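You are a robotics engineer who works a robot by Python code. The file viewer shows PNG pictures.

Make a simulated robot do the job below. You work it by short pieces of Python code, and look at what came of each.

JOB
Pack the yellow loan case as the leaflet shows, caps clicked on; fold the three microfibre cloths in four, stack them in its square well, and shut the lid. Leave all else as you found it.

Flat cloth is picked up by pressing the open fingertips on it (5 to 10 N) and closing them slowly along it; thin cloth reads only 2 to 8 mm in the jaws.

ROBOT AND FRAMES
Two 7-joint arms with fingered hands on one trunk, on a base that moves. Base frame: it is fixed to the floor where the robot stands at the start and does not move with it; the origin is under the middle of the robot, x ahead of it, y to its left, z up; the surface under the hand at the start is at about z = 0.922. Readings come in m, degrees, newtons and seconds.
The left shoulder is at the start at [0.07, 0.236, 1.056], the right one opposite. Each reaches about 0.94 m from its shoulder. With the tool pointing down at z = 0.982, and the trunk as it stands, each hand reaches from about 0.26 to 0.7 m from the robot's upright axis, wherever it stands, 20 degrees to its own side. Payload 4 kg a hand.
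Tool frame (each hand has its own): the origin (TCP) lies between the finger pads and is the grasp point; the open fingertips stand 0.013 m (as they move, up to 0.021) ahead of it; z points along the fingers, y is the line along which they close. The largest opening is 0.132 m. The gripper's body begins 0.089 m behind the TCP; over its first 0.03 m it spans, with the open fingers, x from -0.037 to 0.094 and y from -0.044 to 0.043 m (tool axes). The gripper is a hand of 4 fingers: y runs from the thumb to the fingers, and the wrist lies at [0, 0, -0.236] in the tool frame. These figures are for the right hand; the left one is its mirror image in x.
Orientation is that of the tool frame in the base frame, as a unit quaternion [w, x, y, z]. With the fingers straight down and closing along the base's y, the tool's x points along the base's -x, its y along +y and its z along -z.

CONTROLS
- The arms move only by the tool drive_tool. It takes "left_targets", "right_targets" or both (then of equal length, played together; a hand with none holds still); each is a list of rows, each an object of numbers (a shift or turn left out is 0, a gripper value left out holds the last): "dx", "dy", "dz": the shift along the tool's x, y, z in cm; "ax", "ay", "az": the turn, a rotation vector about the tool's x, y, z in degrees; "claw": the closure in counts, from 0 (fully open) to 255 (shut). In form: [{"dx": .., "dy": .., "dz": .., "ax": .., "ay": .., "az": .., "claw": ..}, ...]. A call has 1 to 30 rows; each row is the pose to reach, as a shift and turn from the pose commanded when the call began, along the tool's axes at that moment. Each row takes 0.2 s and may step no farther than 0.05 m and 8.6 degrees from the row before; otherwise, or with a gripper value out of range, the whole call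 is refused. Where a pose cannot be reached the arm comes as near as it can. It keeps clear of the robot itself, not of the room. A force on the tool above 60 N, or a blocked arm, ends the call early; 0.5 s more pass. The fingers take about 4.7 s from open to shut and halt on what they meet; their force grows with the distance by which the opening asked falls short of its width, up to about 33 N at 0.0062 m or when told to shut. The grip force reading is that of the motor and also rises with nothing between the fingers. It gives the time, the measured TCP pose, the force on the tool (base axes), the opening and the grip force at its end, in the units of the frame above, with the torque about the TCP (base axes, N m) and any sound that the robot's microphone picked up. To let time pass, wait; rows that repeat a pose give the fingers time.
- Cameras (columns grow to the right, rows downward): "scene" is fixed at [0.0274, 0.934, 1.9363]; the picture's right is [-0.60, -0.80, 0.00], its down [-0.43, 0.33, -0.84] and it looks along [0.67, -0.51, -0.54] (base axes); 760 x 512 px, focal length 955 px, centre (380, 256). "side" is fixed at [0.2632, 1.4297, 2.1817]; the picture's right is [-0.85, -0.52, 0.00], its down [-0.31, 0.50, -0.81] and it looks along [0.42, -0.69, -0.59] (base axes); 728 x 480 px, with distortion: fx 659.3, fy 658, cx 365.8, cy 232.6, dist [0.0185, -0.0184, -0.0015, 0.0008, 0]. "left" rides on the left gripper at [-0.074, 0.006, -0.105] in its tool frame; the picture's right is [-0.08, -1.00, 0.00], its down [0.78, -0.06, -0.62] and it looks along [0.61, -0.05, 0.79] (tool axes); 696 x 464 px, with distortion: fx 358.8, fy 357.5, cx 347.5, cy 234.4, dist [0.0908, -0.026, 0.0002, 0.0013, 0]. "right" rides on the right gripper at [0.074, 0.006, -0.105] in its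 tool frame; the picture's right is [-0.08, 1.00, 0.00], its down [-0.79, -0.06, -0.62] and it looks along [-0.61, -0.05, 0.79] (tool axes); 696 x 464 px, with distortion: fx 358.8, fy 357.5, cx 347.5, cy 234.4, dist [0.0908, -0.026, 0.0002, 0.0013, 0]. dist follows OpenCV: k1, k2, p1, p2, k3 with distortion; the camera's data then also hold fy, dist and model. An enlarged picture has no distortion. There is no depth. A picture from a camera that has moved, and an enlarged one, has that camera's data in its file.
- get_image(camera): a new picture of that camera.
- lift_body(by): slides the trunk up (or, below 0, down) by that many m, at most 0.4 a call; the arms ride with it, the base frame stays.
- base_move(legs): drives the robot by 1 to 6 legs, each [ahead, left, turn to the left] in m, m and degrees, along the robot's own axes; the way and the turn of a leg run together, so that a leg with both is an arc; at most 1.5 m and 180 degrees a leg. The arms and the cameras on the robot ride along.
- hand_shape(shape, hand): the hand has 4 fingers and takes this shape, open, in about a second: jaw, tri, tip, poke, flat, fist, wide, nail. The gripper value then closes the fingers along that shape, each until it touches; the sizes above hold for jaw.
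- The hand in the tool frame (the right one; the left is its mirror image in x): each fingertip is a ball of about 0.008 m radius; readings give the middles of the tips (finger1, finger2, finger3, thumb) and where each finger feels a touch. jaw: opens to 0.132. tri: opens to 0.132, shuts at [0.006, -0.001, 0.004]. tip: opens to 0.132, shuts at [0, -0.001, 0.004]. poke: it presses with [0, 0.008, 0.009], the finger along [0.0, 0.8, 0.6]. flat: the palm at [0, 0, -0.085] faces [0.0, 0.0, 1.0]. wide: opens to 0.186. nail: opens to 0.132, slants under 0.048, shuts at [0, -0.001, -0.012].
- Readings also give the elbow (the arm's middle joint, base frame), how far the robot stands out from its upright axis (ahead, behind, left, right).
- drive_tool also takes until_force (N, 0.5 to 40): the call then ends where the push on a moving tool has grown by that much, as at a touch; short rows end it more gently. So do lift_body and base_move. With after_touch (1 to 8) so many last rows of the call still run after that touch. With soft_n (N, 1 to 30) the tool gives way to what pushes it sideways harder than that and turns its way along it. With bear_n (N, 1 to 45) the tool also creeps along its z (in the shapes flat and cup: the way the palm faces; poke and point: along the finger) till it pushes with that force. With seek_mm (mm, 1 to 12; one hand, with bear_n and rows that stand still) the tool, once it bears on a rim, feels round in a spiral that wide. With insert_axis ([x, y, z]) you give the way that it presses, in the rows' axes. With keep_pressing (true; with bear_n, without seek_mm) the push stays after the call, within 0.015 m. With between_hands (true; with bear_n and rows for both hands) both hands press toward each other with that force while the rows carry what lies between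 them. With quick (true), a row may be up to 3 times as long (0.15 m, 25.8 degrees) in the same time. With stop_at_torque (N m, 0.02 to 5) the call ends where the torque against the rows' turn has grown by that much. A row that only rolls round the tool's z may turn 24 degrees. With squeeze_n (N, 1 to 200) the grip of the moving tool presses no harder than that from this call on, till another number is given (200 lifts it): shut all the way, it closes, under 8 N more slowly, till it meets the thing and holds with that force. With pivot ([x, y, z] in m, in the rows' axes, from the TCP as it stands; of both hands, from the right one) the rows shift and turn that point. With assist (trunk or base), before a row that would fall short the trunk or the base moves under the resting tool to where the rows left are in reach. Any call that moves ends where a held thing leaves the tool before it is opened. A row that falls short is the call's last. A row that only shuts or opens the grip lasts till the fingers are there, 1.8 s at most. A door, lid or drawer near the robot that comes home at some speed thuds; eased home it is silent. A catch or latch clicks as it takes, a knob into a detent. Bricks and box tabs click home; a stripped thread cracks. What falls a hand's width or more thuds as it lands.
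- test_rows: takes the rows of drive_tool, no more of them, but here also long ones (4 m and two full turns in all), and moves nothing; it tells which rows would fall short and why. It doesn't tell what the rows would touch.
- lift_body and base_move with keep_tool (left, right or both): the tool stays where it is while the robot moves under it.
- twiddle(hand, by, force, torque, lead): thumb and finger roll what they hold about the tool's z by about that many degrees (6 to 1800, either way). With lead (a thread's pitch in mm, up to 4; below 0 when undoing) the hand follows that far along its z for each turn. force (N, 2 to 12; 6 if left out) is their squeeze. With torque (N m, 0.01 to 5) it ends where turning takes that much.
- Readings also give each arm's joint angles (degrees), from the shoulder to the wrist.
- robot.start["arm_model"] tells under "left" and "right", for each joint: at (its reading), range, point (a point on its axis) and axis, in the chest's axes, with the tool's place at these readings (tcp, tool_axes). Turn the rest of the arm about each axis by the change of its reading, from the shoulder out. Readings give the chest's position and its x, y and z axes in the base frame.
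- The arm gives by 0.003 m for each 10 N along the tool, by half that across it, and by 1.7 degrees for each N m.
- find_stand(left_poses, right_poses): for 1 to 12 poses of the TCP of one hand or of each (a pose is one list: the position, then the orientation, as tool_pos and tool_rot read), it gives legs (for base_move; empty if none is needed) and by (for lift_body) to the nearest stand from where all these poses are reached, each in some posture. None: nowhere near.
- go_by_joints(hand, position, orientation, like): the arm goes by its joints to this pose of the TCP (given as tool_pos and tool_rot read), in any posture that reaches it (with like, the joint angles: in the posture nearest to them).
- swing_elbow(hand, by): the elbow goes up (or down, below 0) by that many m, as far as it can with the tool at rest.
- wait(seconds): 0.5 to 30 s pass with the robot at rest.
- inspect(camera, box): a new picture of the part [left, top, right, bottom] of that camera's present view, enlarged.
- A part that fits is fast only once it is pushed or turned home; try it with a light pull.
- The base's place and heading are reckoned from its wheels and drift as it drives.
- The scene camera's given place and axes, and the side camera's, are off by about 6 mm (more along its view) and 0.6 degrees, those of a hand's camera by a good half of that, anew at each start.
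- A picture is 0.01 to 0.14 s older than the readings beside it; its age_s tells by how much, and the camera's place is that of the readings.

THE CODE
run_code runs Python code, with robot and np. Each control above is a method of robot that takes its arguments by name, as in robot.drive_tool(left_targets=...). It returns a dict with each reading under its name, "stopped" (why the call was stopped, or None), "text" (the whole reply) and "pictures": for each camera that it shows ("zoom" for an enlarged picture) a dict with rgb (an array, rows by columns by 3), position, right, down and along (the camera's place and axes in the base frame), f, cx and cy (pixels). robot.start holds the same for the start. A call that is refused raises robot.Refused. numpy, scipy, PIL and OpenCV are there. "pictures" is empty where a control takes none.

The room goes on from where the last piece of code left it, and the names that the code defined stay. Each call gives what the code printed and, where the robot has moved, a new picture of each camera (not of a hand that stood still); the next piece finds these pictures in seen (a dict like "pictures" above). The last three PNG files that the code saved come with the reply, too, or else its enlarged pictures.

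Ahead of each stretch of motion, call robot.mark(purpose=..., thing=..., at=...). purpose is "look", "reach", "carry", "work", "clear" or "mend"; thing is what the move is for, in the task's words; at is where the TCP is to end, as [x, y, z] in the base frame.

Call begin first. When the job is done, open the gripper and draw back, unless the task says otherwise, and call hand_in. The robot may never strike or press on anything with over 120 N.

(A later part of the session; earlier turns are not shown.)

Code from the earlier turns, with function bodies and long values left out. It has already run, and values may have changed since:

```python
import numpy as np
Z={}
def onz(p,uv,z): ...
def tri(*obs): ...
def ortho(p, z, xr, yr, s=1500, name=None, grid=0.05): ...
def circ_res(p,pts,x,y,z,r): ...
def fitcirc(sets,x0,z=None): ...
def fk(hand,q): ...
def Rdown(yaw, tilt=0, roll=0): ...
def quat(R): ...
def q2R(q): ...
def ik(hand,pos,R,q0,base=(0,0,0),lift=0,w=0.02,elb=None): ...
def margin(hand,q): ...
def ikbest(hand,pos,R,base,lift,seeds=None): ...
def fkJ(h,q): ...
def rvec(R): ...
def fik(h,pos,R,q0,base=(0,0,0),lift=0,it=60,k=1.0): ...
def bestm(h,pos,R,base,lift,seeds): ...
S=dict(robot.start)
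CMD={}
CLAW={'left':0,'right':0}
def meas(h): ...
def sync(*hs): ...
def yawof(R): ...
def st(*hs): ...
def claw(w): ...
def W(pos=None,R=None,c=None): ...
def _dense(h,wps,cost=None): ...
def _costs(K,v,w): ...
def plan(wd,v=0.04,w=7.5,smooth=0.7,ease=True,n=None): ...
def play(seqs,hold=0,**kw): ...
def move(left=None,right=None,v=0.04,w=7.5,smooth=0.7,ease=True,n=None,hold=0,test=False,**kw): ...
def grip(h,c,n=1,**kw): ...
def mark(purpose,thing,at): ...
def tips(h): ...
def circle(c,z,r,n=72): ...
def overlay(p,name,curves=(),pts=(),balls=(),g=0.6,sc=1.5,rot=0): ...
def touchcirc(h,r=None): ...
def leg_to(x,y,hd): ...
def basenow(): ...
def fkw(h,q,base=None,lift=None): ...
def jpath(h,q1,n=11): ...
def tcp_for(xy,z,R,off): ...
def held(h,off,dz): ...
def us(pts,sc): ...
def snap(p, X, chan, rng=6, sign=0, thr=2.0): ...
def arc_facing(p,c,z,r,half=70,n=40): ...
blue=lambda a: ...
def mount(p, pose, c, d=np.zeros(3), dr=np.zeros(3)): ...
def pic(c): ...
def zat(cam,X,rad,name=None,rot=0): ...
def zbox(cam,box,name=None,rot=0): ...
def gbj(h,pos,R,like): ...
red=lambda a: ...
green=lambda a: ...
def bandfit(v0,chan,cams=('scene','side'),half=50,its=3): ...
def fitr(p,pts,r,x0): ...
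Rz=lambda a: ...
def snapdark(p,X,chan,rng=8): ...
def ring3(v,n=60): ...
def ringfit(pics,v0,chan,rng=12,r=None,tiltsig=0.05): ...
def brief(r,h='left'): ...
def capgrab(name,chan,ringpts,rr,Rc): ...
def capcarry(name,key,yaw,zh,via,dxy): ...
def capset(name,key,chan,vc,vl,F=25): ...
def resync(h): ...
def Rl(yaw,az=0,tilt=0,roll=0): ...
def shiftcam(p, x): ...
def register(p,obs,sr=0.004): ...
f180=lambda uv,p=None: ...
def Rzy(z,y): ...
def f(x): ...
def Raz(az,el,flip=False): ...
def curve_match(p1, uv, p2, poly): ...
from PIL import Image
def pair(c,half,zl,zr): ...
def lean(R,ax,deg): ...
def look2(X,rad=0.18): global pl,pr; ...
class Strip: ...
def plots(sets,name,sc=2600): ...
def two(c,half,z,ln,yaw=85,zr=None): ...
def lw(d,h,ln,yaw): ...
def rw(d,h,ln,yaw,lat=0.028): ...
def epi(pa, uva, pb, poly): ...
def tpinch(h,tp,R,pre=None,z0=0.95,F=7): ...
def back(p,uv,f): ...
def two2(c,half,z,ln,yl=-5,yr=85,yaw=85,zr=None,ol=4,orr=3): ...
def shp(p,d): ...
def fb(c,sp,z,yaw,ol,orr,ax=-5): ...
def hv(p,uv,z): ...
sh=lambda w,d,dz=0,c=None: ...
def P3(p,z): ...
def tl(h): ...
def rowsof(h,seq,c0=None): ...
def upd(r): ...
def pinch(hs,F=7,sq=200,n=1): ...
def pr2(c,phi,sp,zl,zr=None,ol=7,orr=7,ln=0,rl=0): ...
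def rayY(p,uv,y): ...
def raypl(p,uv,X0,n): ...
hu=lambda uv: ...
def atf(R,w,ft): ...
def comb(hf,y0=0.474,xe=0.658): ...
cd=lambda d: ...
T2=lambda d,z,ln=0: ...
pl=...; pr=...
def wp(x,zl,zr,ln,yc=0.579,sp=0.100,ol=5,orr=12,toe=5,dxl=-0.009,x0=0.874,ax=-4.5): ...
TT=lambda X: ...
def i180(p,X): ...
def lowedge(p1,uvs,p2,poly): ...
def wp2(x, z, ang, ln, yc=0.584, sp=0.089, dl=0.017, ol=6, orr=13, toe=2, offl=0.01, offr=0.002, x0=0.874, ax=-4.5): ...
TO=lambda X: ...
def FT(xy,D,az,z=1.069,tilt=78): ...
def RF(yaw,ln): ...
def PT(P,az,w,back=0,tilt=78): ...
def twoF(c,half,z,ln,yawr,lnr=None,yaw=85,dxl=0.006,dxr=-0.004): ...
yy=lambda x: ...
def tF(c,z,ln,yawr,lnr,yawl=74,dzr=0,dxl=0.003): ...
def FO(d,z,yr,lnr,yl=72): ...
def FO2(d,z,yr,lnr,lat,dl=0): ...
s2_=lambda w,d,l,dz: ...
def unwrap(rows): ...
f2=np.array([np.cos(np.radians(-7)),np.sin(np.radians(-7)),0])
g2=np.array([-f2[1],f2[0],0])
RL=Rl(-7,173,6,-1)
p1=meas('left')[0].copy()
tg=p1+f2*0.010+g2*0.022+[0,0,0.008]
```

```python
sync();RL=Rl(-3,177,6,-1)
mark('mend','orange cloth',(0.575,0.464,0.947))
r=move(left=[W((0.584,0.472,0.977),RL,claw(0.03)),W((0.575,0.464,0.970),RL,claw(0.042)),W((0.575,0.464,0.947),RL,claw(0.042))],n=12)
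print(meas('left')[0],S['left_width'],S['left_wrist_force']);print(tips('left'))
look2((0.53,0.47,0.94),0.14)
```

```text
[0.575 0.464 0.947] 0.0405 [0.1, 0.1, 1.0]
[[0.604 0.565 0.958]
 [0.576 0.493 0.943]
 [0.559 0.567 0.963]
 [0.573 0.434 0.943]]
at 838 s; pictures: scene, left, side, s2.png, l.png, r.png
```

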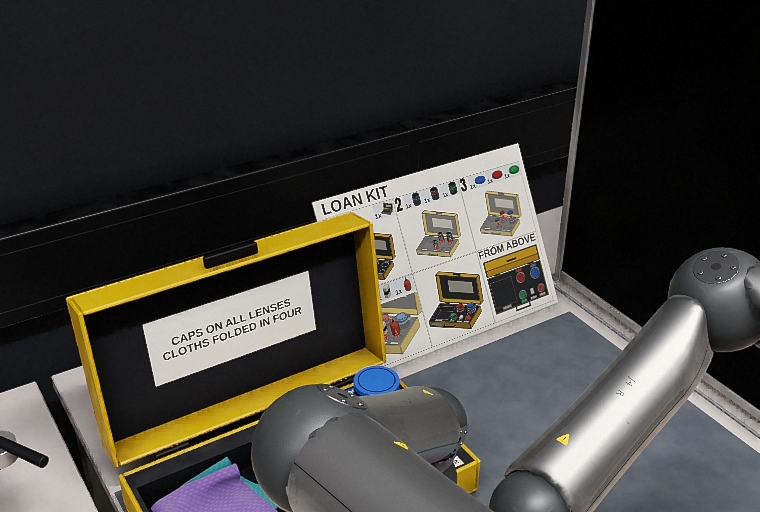

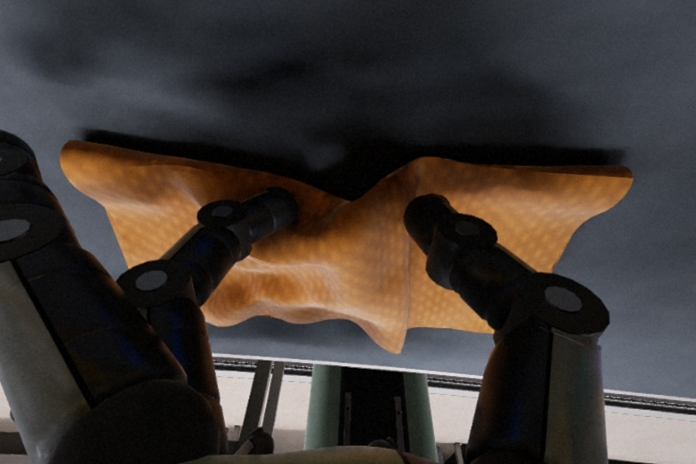

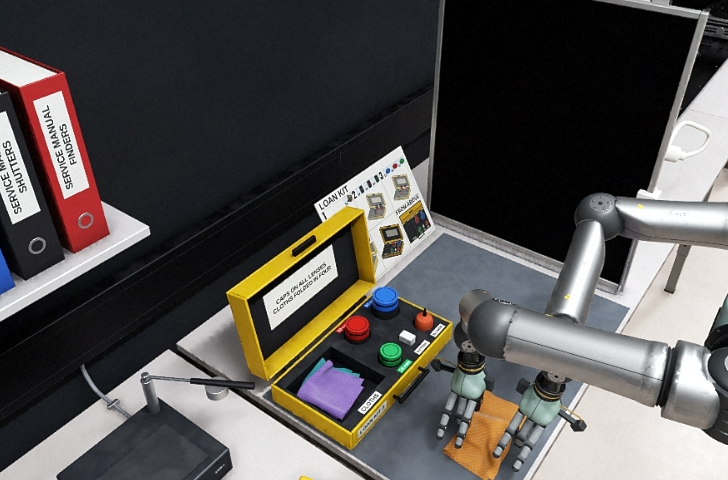

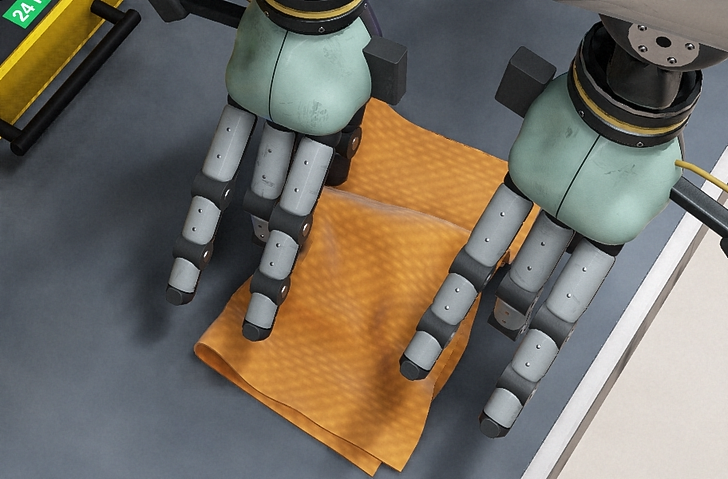

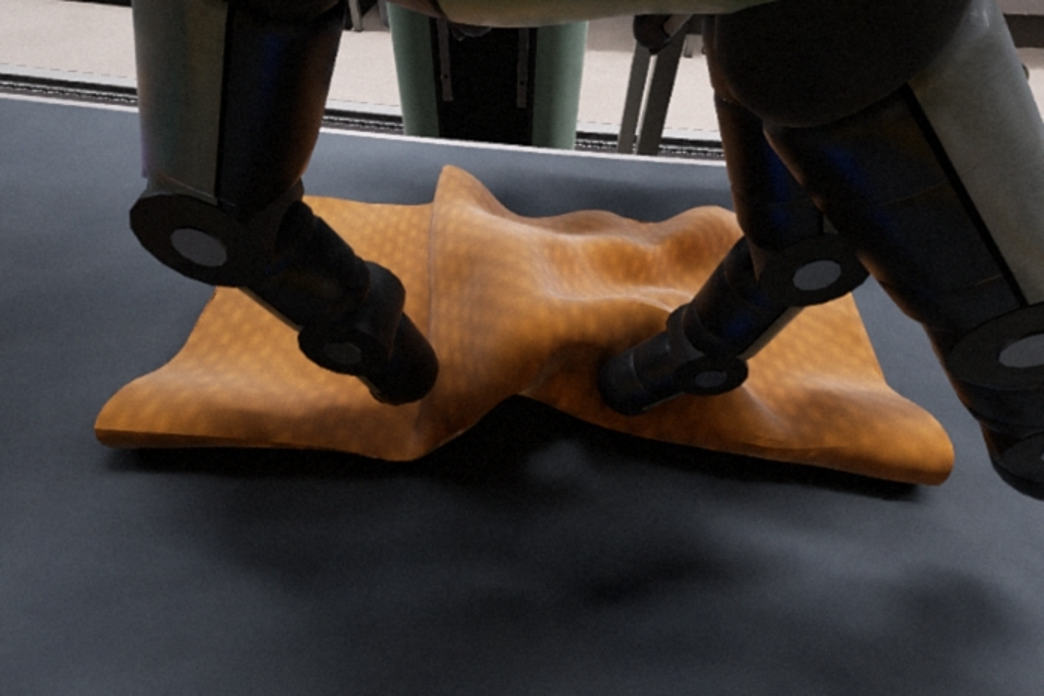

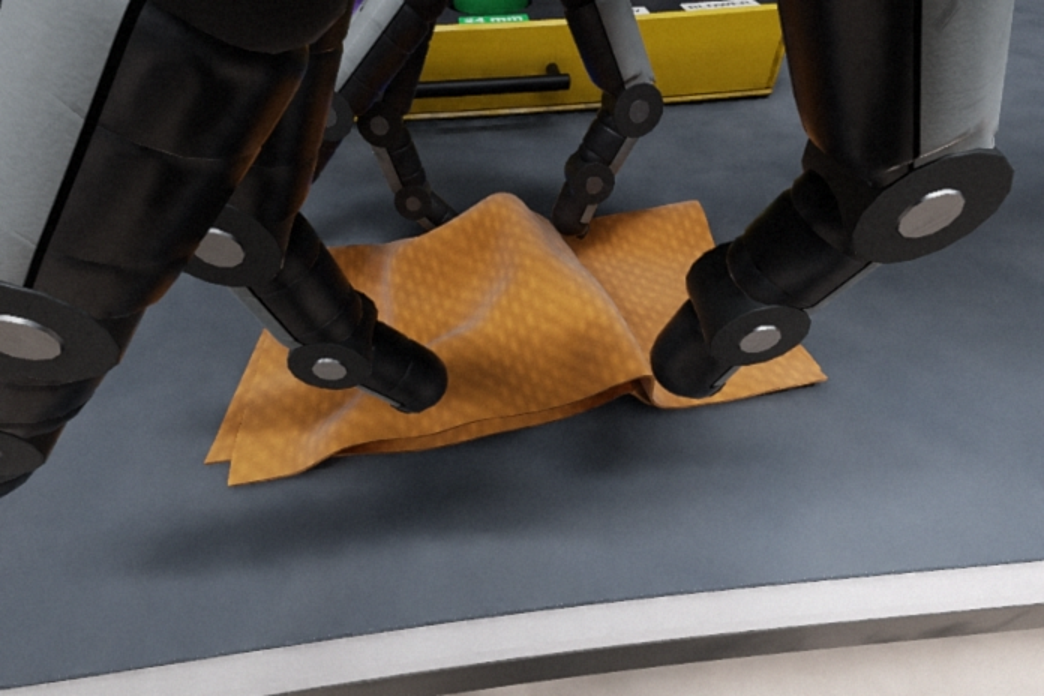

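```python
mark('mend','orange cloth',(0.575,0.464,0.947))
r=grip('left',255,n=2)
print(meas('left')[0],S['left_width'],S['left_wrist_force'],S['left_fingertips'])
look2((0.53,0.47,0.94),0.14)
```

```text
[0.575 0.464 0.947] 0.0 [0.0, 0.0, 1.2] [[-0.0227, 0.0885, -0.002], [0.0004, 0.009, 0.0067], [0.0225, 0.089, -0.0018], [0.0, -0.007, 0.005]]
at 841 s; pictures: scene, left, side, s2.png, l.png, r.png
```

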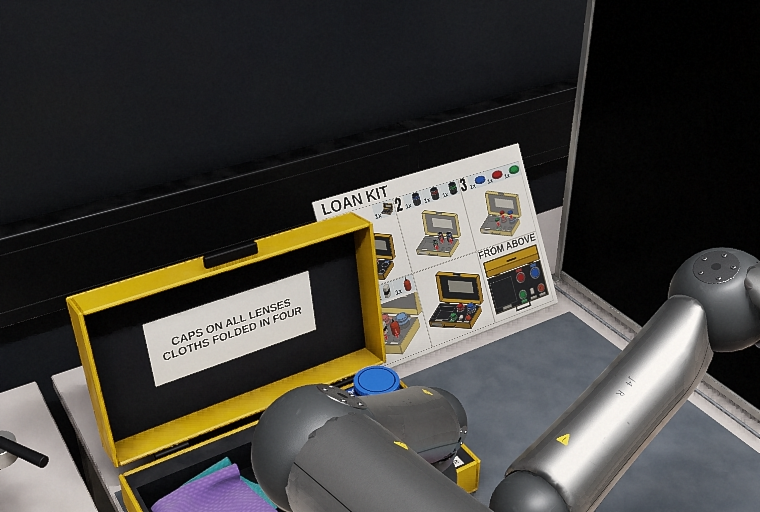

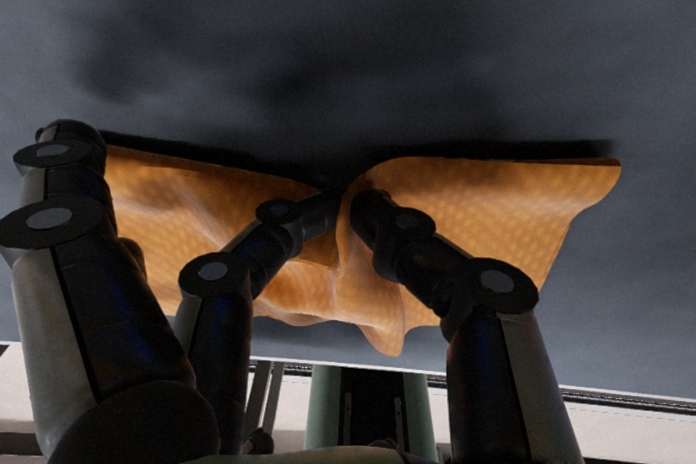

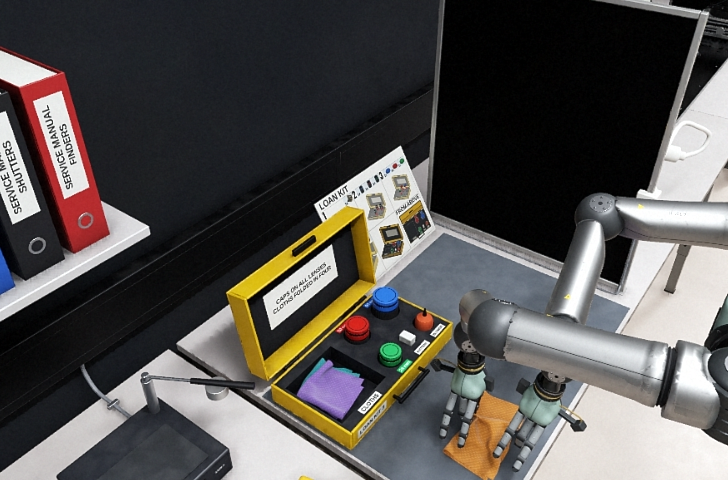

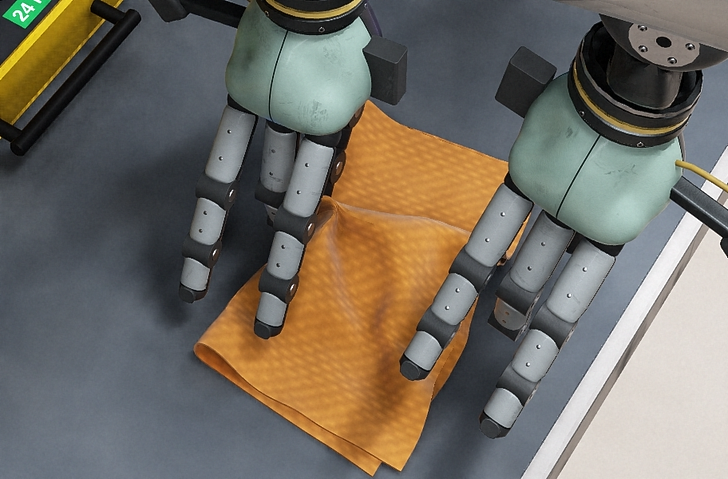

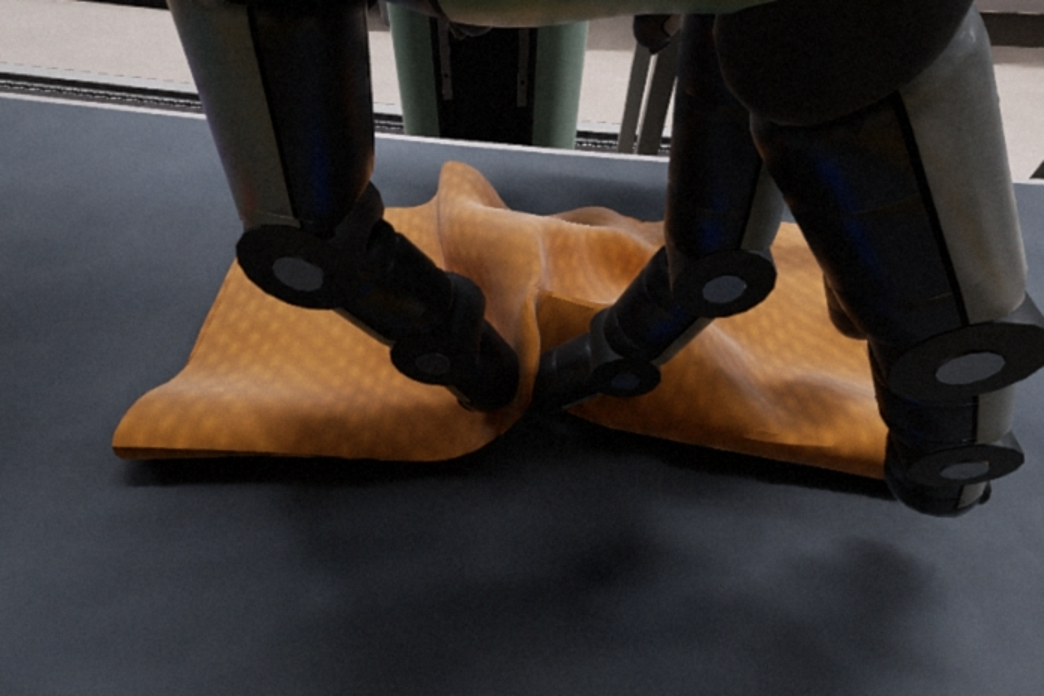

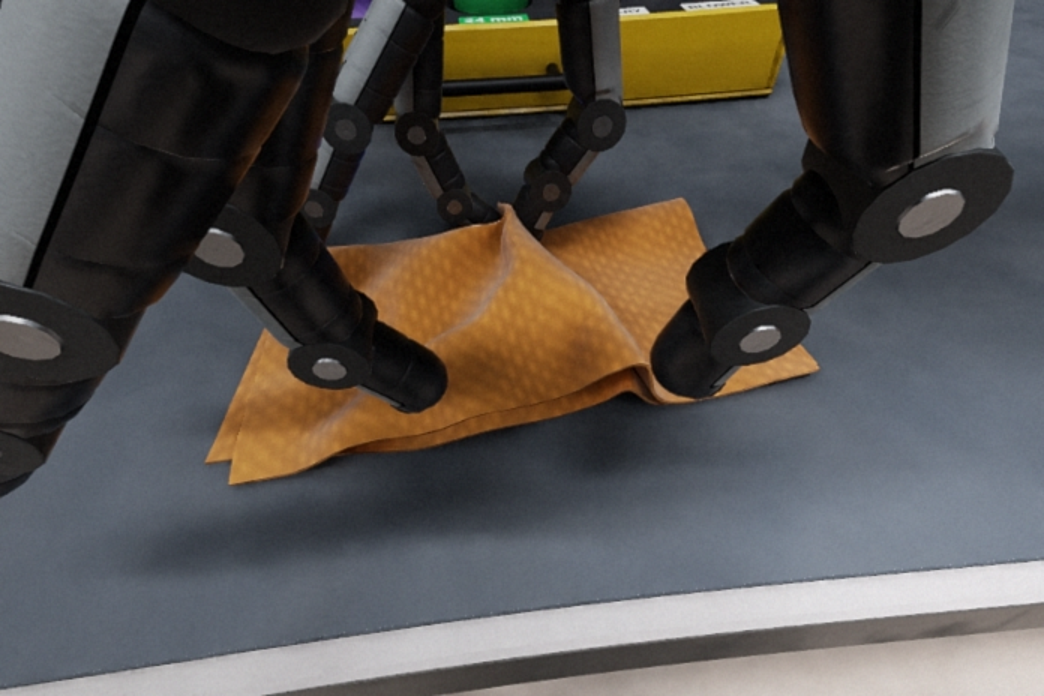

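```python
X=meas('left')[0]+np.array([0,0,-0.003])
Z['a']=zat('left',X,0.035,'a.png',180)
Z['b']=zat('right',X,0.04,'b.png',180)
Z['c']=zat('side',X,0.07,'c.png')
im=np.array(Image.open('a.png')).astype(float);Image.fromarray(np.clip(255*(im/255)**0.55,0,255).astype(np.uint8)).save('a.png')
print(S['text'])
```

```text
clock: 840.6
left_tool_pos: [0.5748, 0.4642, 0.9472]
left_tool_rot: [-0.052, 0.027, 0.998, 0.011]
left_wrist_force: [0.0, 0.0, 1.2]
left_mean force: [0.07, 0.0, 1.18]
left_ft_torque: [0.02, -0.02, 0.02]
left_width: 0.0
left_gripper_force: 32.7
left_shape: tip
left_fingertips: [[-0.0227, 0.0885, -0.002], [0.0004, 0.009, 0.0067], [0.0225, 0.089, -0.0018], [0.0, -0.007, 0.005]]
left_joint angles: [87.0, 12.1, -125.8, 76.8, -56.8, 10.0, -110.1]
left_elbow: [0.4811, 0.6549, 1.4251]
right_tool_pos: [0.4326, 0.4823, 0.9949]
right_tool_rot: [0.061, 0.069, 0.996, 0.005]
right_wrist_force: [0.0, 0.4, -0.3]
right_mean force: [-0.1, 0.46, -0.33]
right_ft_torque: [-0.08, -0.01, -0.01]
right_width: 0.0491
right_gripper_force: 0.0
right_shape: tip
right_fingertips: [[0.0223, 0.1016, -0.0121], [0.0, 0.0317, 0.0047], [-0.023, 0.1027, -0.0116], [0.0005, -0.0335, 0.0028]]
right_joint angles: [83.7, -8.8, -112.3, 95.1, -70.1, -15.4, 105.7]
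right_elbow: [0.427, 0.222, 1.412]
left joints allow a turn about the tool's z of: [70.0, -300.0]
trunk travel left (down, up): [-0.94, 0.0]
robot x, y, heading: [0.0379, 0.4175, -6.0]
stands out: [0.64, 0.29, 0.36, 0.3]
chest position: [0.0458, 0.4175, 1.4608]
chest axes: [[0.9946, -0.1041, -0.004], [0.1041, 0.9946, -0.0008], [0.004, 0.0004, 1.0]]
stops so far: 1
at 841 s; pictures: b.png, c.png, a.png
```

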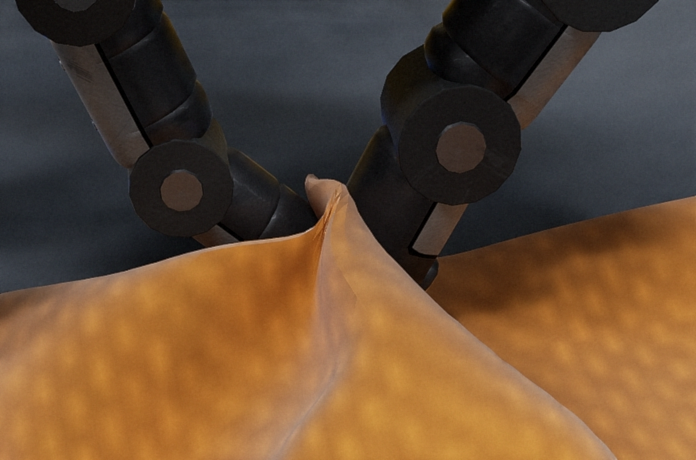

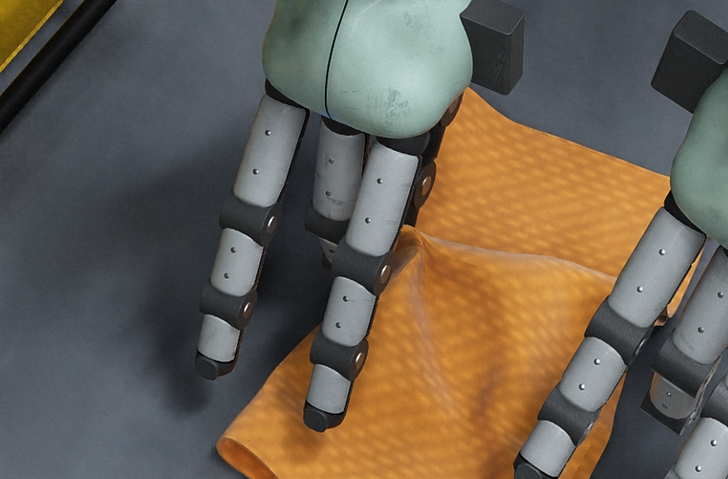

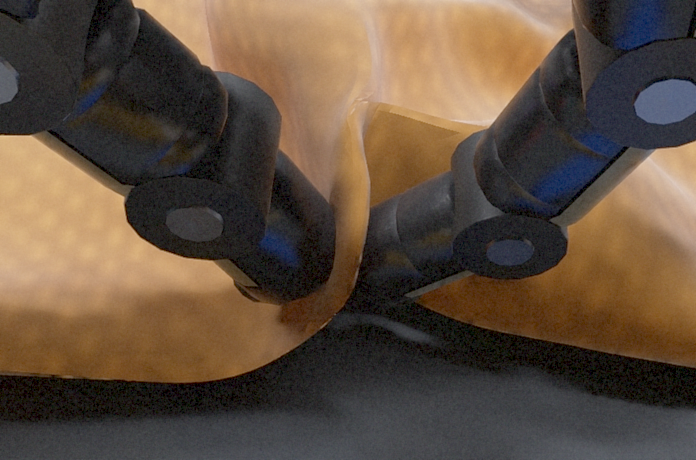

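```python
def onx(p,uv,x):
    o=np.array(p['position']);d=onz(p,uv,0.9)-o
    return o+d*(x-o[0])/d[0]
top=[(819,371),(760,386),(700,399),(665,402),(650,388),(645,368),(635,365),(600,378),(550,398),(480,415),(400,435),(345,448),(305,474),(230,485)]
for uv in top: print(uv,onz(pr,hu(uv),0.9255).round(3),onx(pr,hu(uv),0.468).round(3))
bot=[(650,402),(625,392),(580,410),(500,432),(420,449),(345,455),(204,462)]
print()
for uv in bot: print(uv,onz(pr,hu(uv),0.9235).round(3),onx(pr,hu(uv),0.468).round(3))
print(tri((pr,hu((640,365))),(pl,hu((452,161)))))
print('peak',tri((pr,hu((508,206))),(pl,hu((541,290)))))
Z['b']=zat('right',np.array([0.47,0.475,0.935]),0.085,'b.png',180)
Z['c']=zat('side',np.array([0.51,0.49,0.935]),0.11,'c.png')
Z['a']=zat('left',np.array([0.48,0.475,0.935]),0.075,'a.png',180)
```

```text
(819, 371) [0.466 0.364 0.926] [0.468 0.361 0.923]
(760, 386) [0.464 0.389 0.926] [0.468 0.385 0.92 ]
(700, 399) [0.463 0.414 0.926] [0.468 0.41  0.918]
(665, 402) [0.464 0.427 0.926] [0.468 0.425 0.92 ]
(650, 388) [0.472 0.43  0.926] [0.468 0.432 0.931]
(645, 368) [0.482 0.428 0.926] [0.468 0.436 0.943]
(635, 365) [0.485 0.431 0.926] [0.468 0.44  0.946]
(600, 378) [0.481 0.447 0.926] [0.468 0.453 0.942]
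(550, 398) [0.476 0.469 0.926] [0.468 0.471 0.936]
(480, 415) [0.474 0.497 0.926] [0.468 0.497 0.933]
(400, 435) [0.472 0.527 0.926] [0.468 0.526 0.93 ]
(345, 448) [0.471 0.546 0.926] [0.468 0.545 0.929]
(305, 474) [0.463 0.559 0.926] [0.468 0.561 0.918]
(230, 485) [0.465 0.583 0.926] [0.468 0.585 0.921]

(650, 402) [0.467 0.432 0.924] [0.468 0.431 0.922]
(625, 392) [0.474 0.439 0.924] [0.468 0.442 0.931]
(580, 410) [0.469 0.459 0.924] [0.468 0.459 0.925]
(500, 432) [0.466 0.491 0.924] [0.468 0.49  0.921]
(420, 449) [0.465 0.52  0.924] [0.468 0.52  0.92 ]
(345, 455) [0.469 0.546 0.924] [0.468 0.546 0.925]
(204, 462) [0.478 0.594 0.924] [0.468 0.587 0.936]
(array([0.47 , 0.436, 0.942]), array([0.001, 0.001]))
peak (array([0.563, 0.467, 0.959]), array([0., 0.]))
at 841 s; pictures: b.png, c.png, a.png
```

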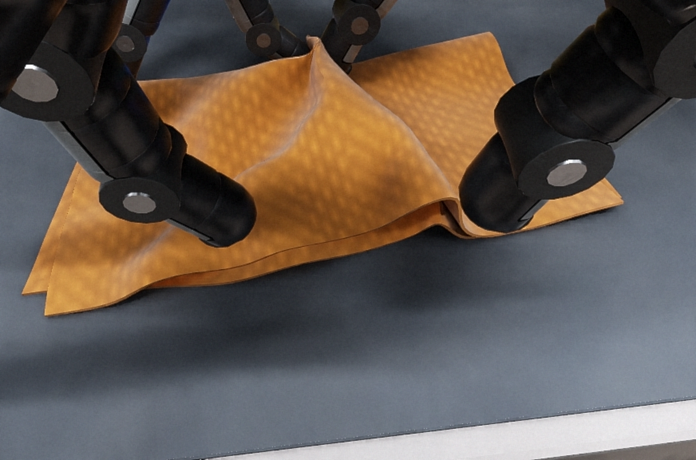

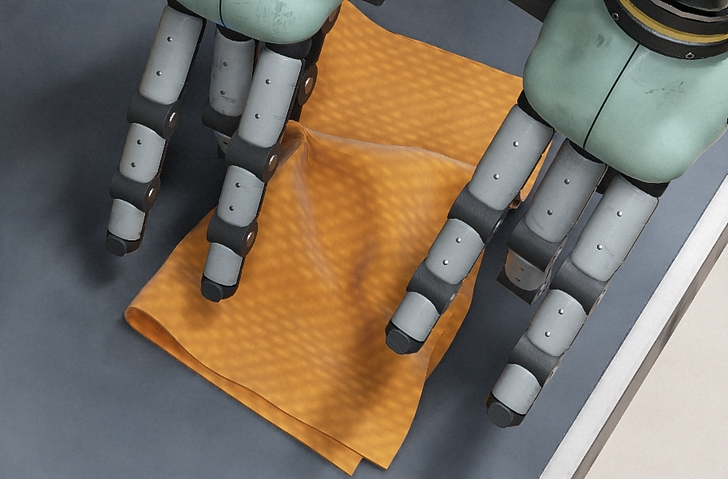

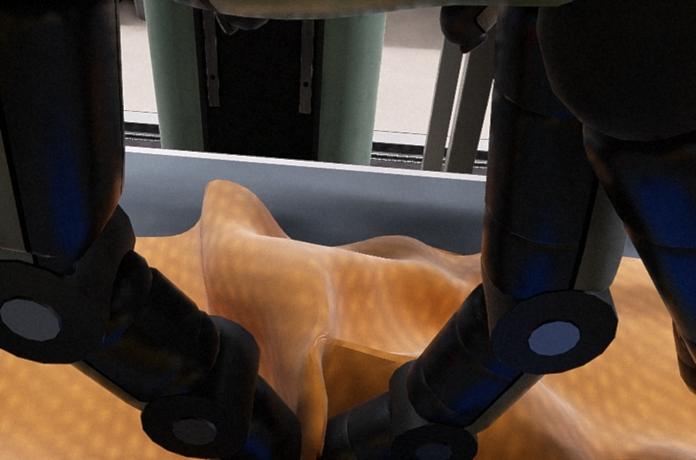

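```python
print('R end',tri((pr,hu((684,199))),(pl,hu((114,447)))))
for uv in [(114,447),(300,452),(440,458)]: print(uv,onz(pl,hu(uv),0.929).round(3))
for uv in [(440,458),(480,445),(505,428),(522,405)]: print(uv,onx(pl,hu(uv),0.588).round(3),onx(pl,hu(uv),0.584).round(3))
for uv in [(522,405),(530,370),(530,330),(541,290)]: print(uv,rayY(pl,hu(uv),0.465) if False else '',onx(pl,hu(uv),0.58).round(3),onx(pl,hu(uv),0.57).round(3))
print(tips('left'))
for uv in [(565,407),(700,445),(885,475)]: print(uv,onz(pl,hu(uv),0.927).round(3))
print('L end',onz(Z['c'],(128,315),0.929).round(3), onz(Z['c'],(355,473),0.9235).round(3), onz(Z['c'],(389,467),0.9255).round(3))
```

```text
R end (array([0.591, 0.366, 0.93 ]), array([0.002, 0.002]))
(114, 447) [0.591 0.368 0.929]
(300, 452) [0.592 0.411 0.929]
(440, 458) [0.592 0.444 0.929]
(440, 458) [0.588 0.443 0.922] [0.584 0.442 0.915]
(480, 445) [0.588 0.454 0.928] [0.584 0.453 0.922]
(505, 428) [0.588 0.46  0.936] [0.584 0.46  0.93 ]
(522, 405) [0.588 0.464 0.946] [0.584 0.464 0.94 ]
(522, 405)  [0.58  0.464 0.935] [0.57  0.464 0.922]
(530, 370)  [0.58  0.465 0.949] [0.57  0.466 0.937]
(530, 330)  [0.58  0.465 0.962] [0.57  0.465 0.952]
(541, 290)  [0.58  0.467 0.974] [0.57  0.467 0.965]
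[[0.602 0.551 0.949]
 [0.574 0.473 0.941]
 [0.558 0.554 0.953]
 [0.574 0.457 0.942]]
(565, 407) [0.574 0.476 0.927]
(700, 445) [0.584 0.51  0.927]
(885, 475) [0.591 0.553 0.927]
L end [0.585 0.566 0.929] [0.474 0.583 0.924] [0.463 0.574 0.926]
at 841 s; pictures: none, as the robot has not moved
```

```python
RR=Rl(-2,-2,10,0)
Rw=[W((0.480,0.468,0.975),RR,claw(0.078)),W((0.486,0.465,0.958),RR,claw(0.080)),W((0.486,0.465,0.9405),RR,claw(0.080))]
t=move(right=Rw,v=0.014,test=True)
if 'every row' in t['text']:
    mark('reach','orange cloth',(0.486,0.465,0.9405))
    r=move(right=Rw,v=0.014)
    print(meas('right')[0],S['right_width'],S['right_wrist_force'],S['left_wrist_force']);print(tips('right'))
    look2((0.53,0.47,0.94),0.14)
```

```text
8 rows: every row is in reach
right fingertips at the last pose, as now bent (base frame): [[0.465, 0.568, 0.949], [0.488, 0.497, 0.937], [0.51, 0.566, 0.958], [0.485, 0.431, 0.939]]
[0.486 0.465 0.941] 0.078 [0.0, 0.4, -0.5] [0.0, 0.2, 1.4]
[[0.466 0.567 0.949]
 [0.489 0.513 0.936]
 [0.51  0.567 0.957]
 [0.485 0.416 0.938]]
at 843 s; pictures: scene, right, side, s2.png, l.png, r.png
```

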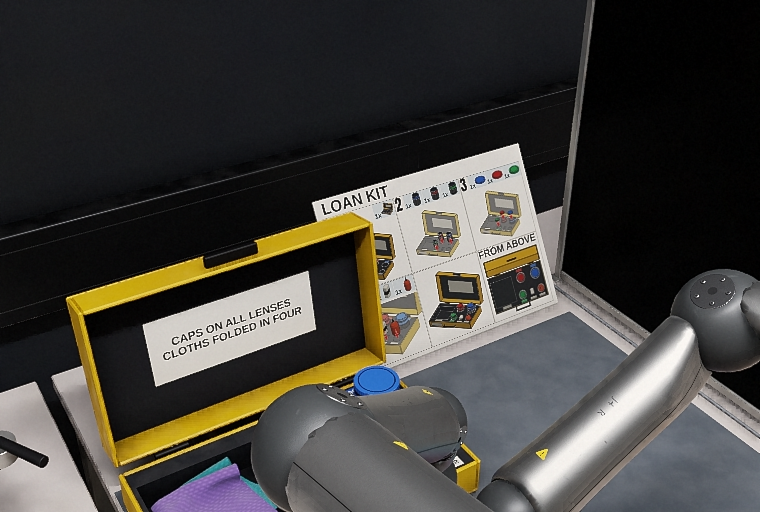

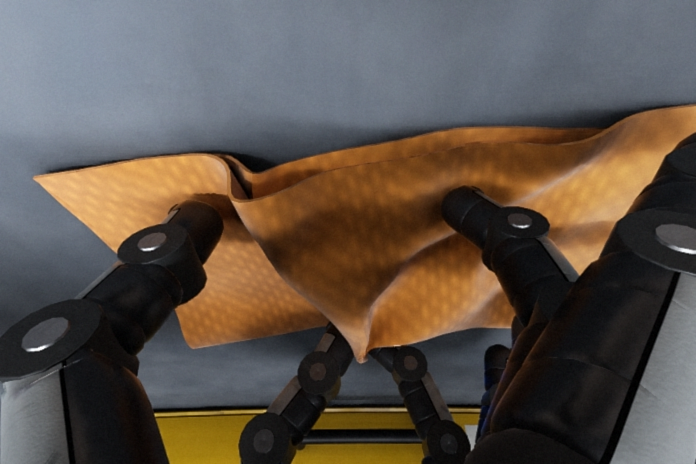

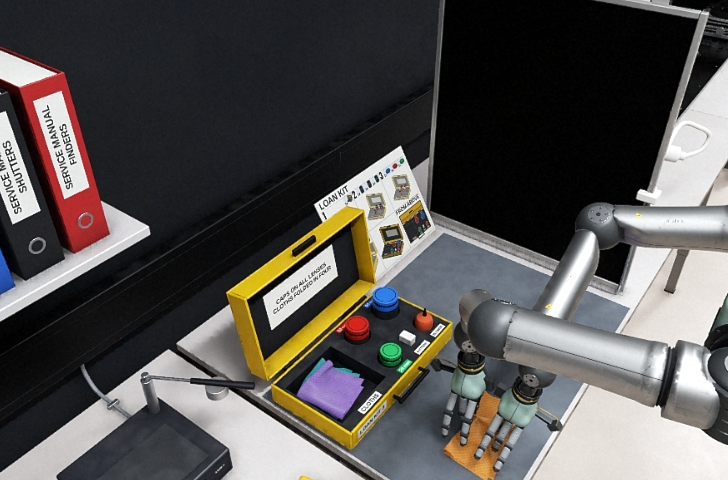

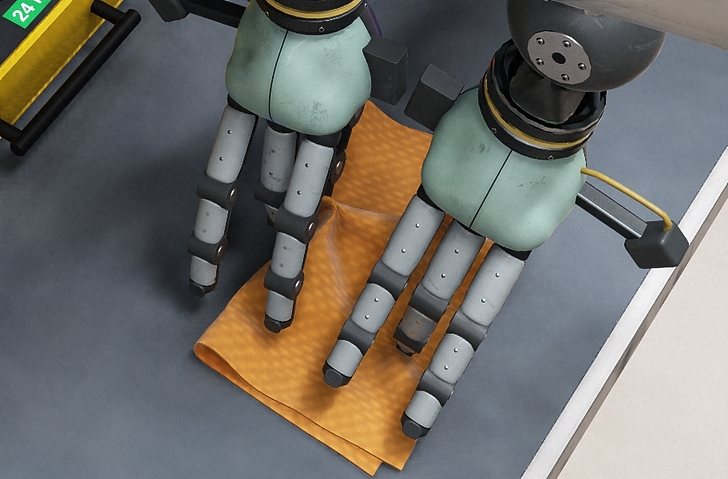

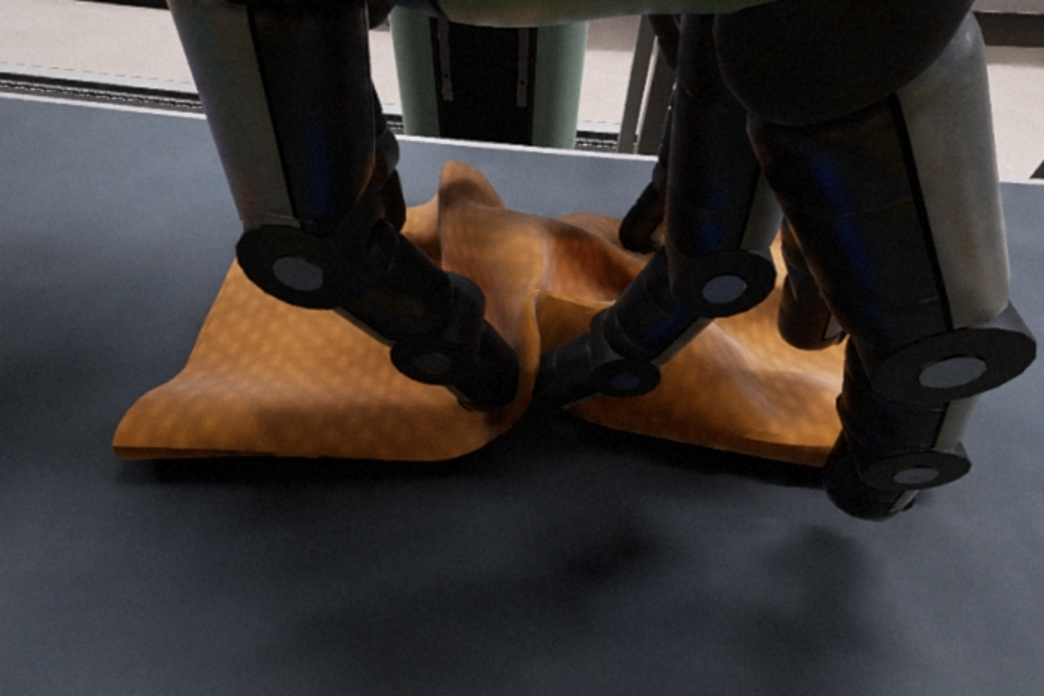

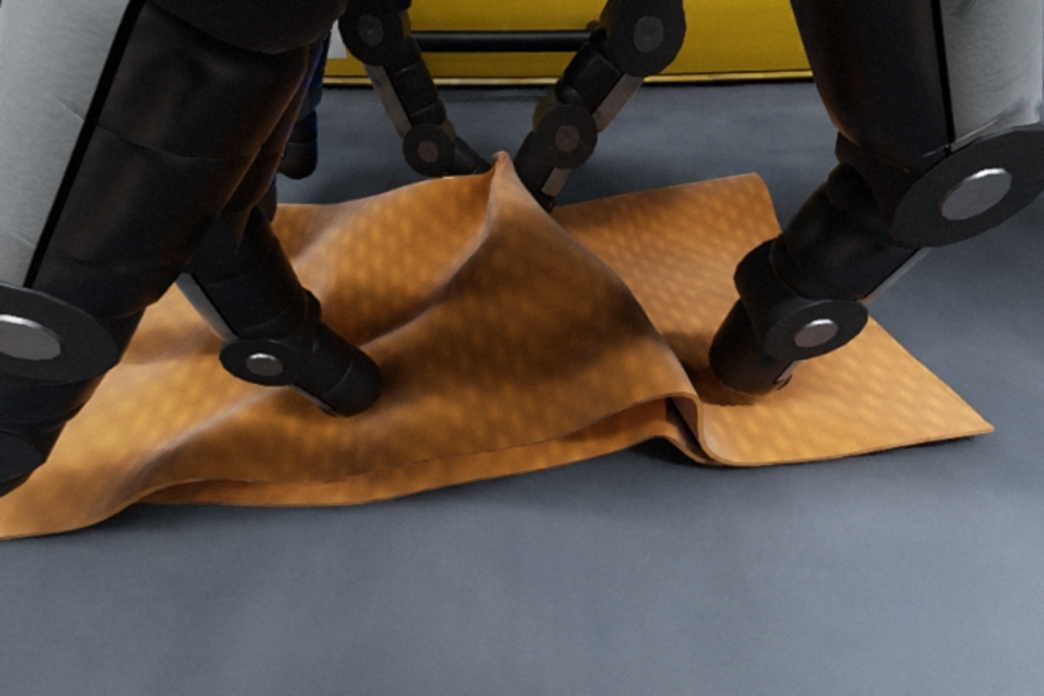

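```python
pR=CMD['right'][0].copy();gR=np.array([np.sin(np.radians(2)),np.cos(np.radians(2)),0])
mark('work','orange cloth',pR+gR*0.025)
r=move(right=[W(pR+[0,0,-0.002]+gR*0.002,RR,claw(0.076)),W(pR+[0,0,-0.002]+gR*0.025,RR,claw(0.030))],n=12,ease=False,smooth=0)
print(meas('right')[0],S['right_width'],S['right_wrist_force'],S['left_wrist_force'],S['left_width']);print(tips('right'))
look2((0.53,0.47,0.94),0.14)
```

```text
[0.487 0.49  0.94 ] 0.0174 [0.3, -0.1, 1.0] [-0.2, 0.4, 1.1] 0.0
[[0.467 0.579 0.937]
 [0.487 0.496 0.941]
 [0.513 0.579 0.947]
 [0.487 0.475 0.939]]
at 845 s; pictures: scene, right, side, s2.png, l.png, r.png
```

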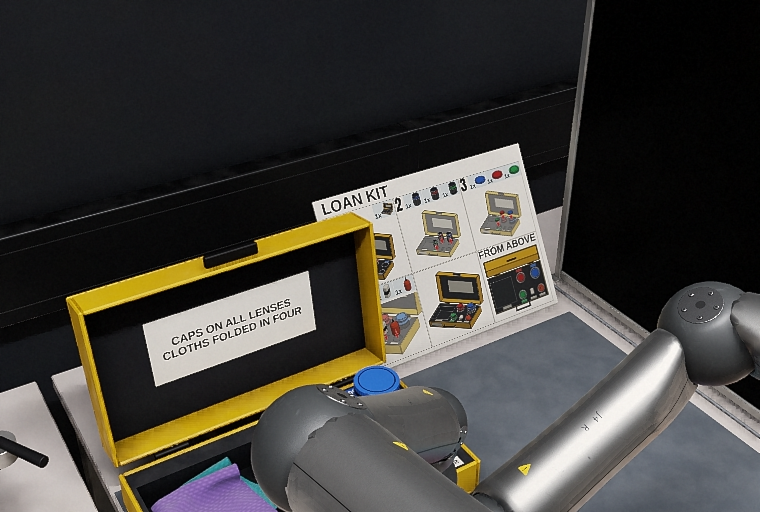

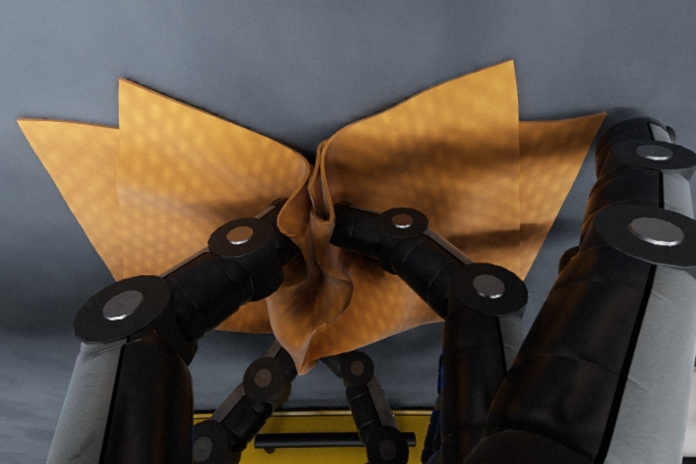

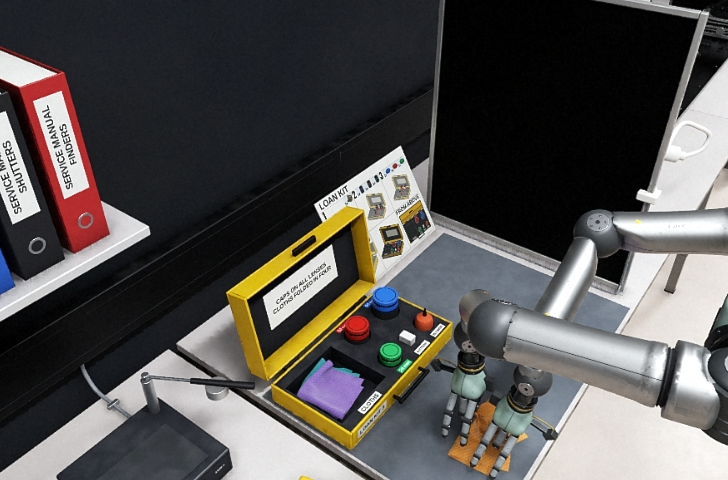

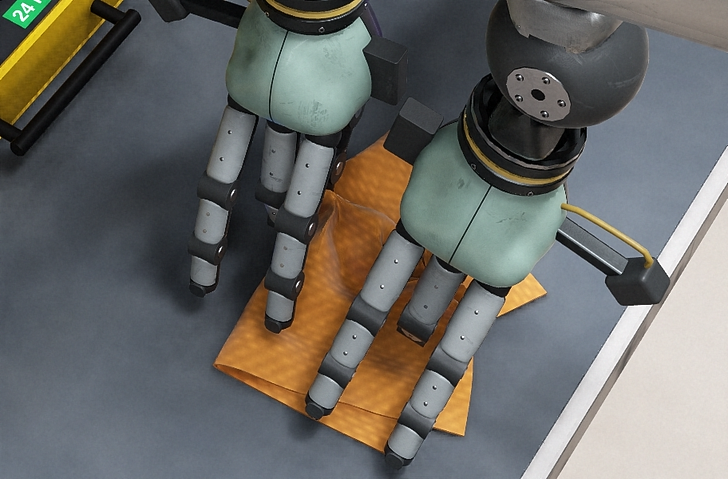

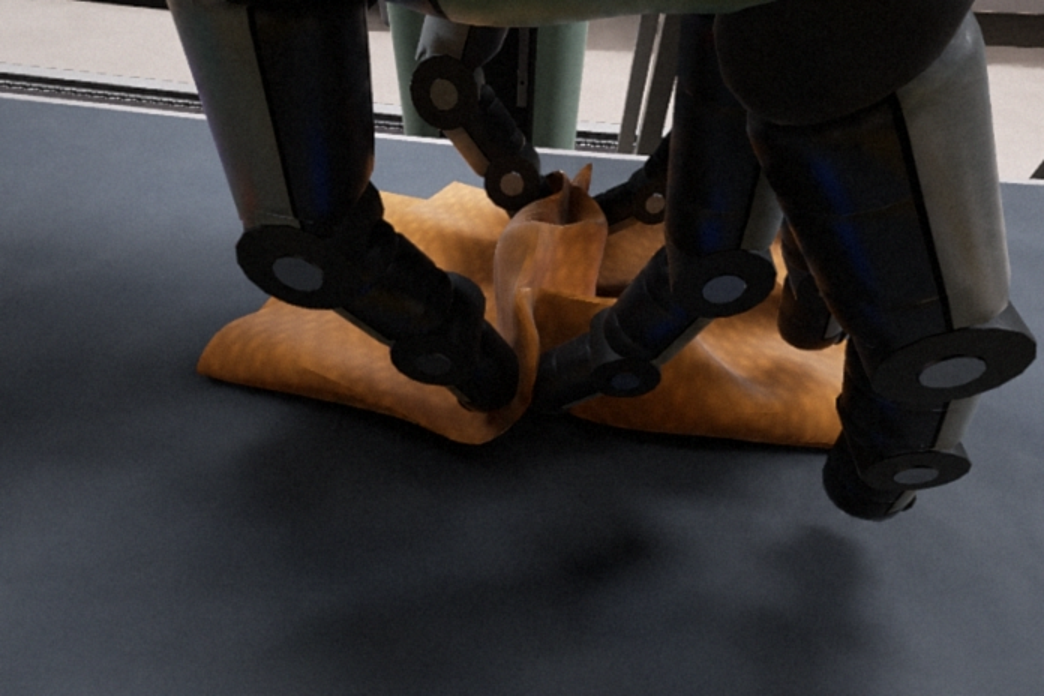

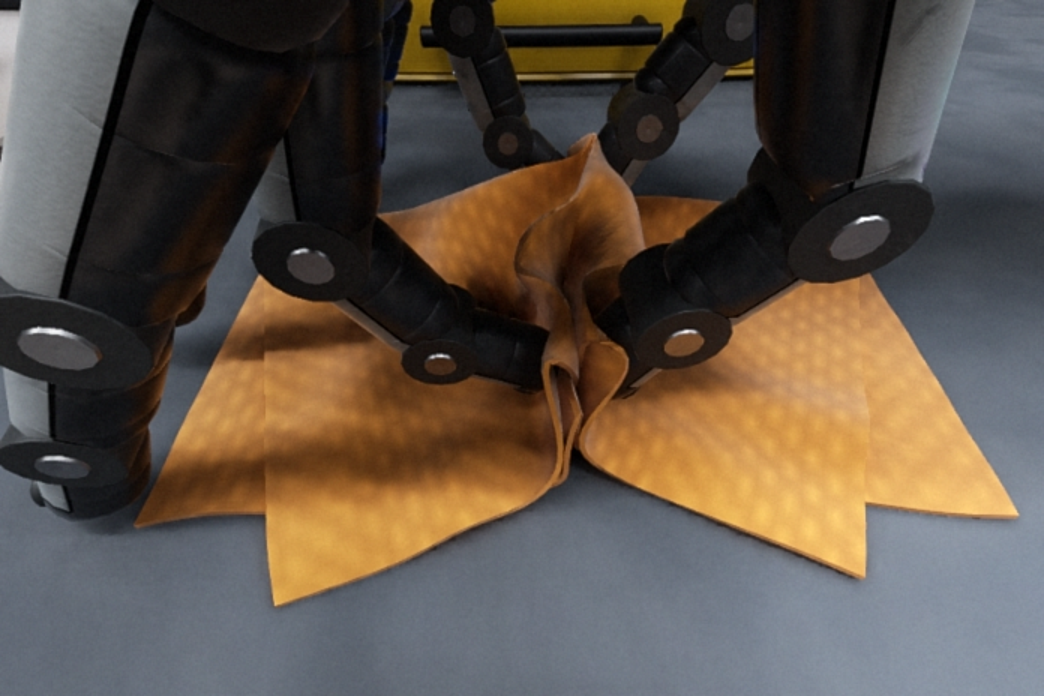

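```python
for n_,uv in dict(TL=(275,605),TR=(865,577),BL=(135,526),BR=(1018,517)).items(): print(n_,onz(pr,hu(uv),0.924).round(4))
X=np.array([0.478,0.486,0.938])
Z['b']=zat('right',X,0.03,'b.png',180)
Z['a']=zat('left',np.array([0.50,0.485,0.945]),0.045,'a.png',180)
Z['c']=zat('side',np.array([0.50,0.49,0.935]),0.11,'c.png')
for n_ in 'ab':
    im=np.array(Image.open(n_+'.png')).astype(float);Image.fromarray(np.clip(255*(im/255)**0.65,0,255).astype(np.uint8)).save(n_+'.png')
print(S['right_fingertips'],S['right_gripper_force'])
```

```text
TL [0.445 0.546 0.924]
TR [0.438 0.436 0.924]
BL [0.465 0.578 0.924]
BR [0.447 0.4   0.924]
[[0.023, 0.0878, -0.0013], [0.0, 0.0053, -0.0006], [-0.0236, 0.0893, -0.0025], [-0.0003, -0.0151, 0.0006]] 5.2
at 845 s; pictures: c.png, a.png, b.png
```

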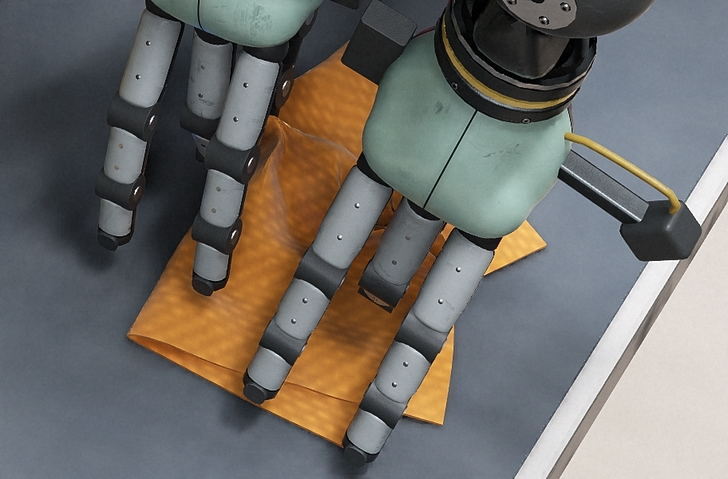

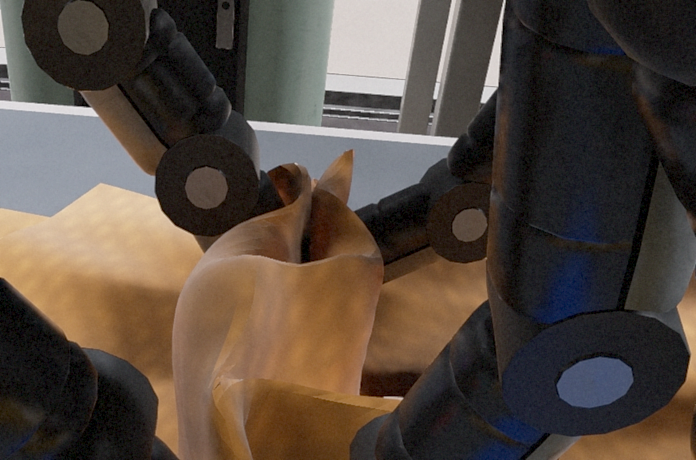

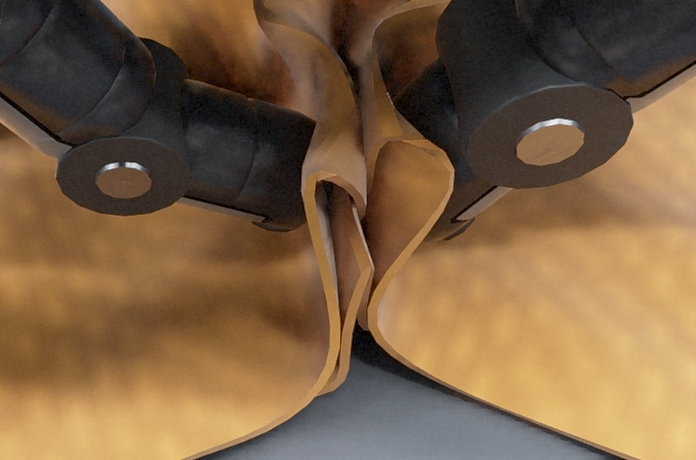

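```python
sync('right');c0=CLAW['right'];print(c0,claw(0.03))
mark('mend','orange cloth',meas('right')[0])
rows=[{'claw':float(c0)}]*2+[{'claw':float(c)} for c in np.linspace(c0,claw(0.05),9)[1:]]
r=upd(robot.drive_tool(right_targets=rows,bear_n=4));CLAW['right']=claw(0.05);sync('right')
print(r['stopped'],meas('right')[0],S['right_width'],S['right_wrist_force'],S['left_wrist_force'],S['left_width']);print(tips('right'))
look2((0.53,0.47,0.94),0.14)
```

```text
197.04545454545453 197.04545454545453
None [0.488 0.49  0.938] 0.0525 [0.0, 0.3, 3.2] [0.2, 0.2, 1.3] 0.0
[[0.468 0.591 0.945]
 [0.49  0.523 0.933]
 [0.513 0.592 0.955]
 [0.487 0.454 0.934]]
at 849 s; pictures: scene, right, side, s2.png, l.png, r.png
```

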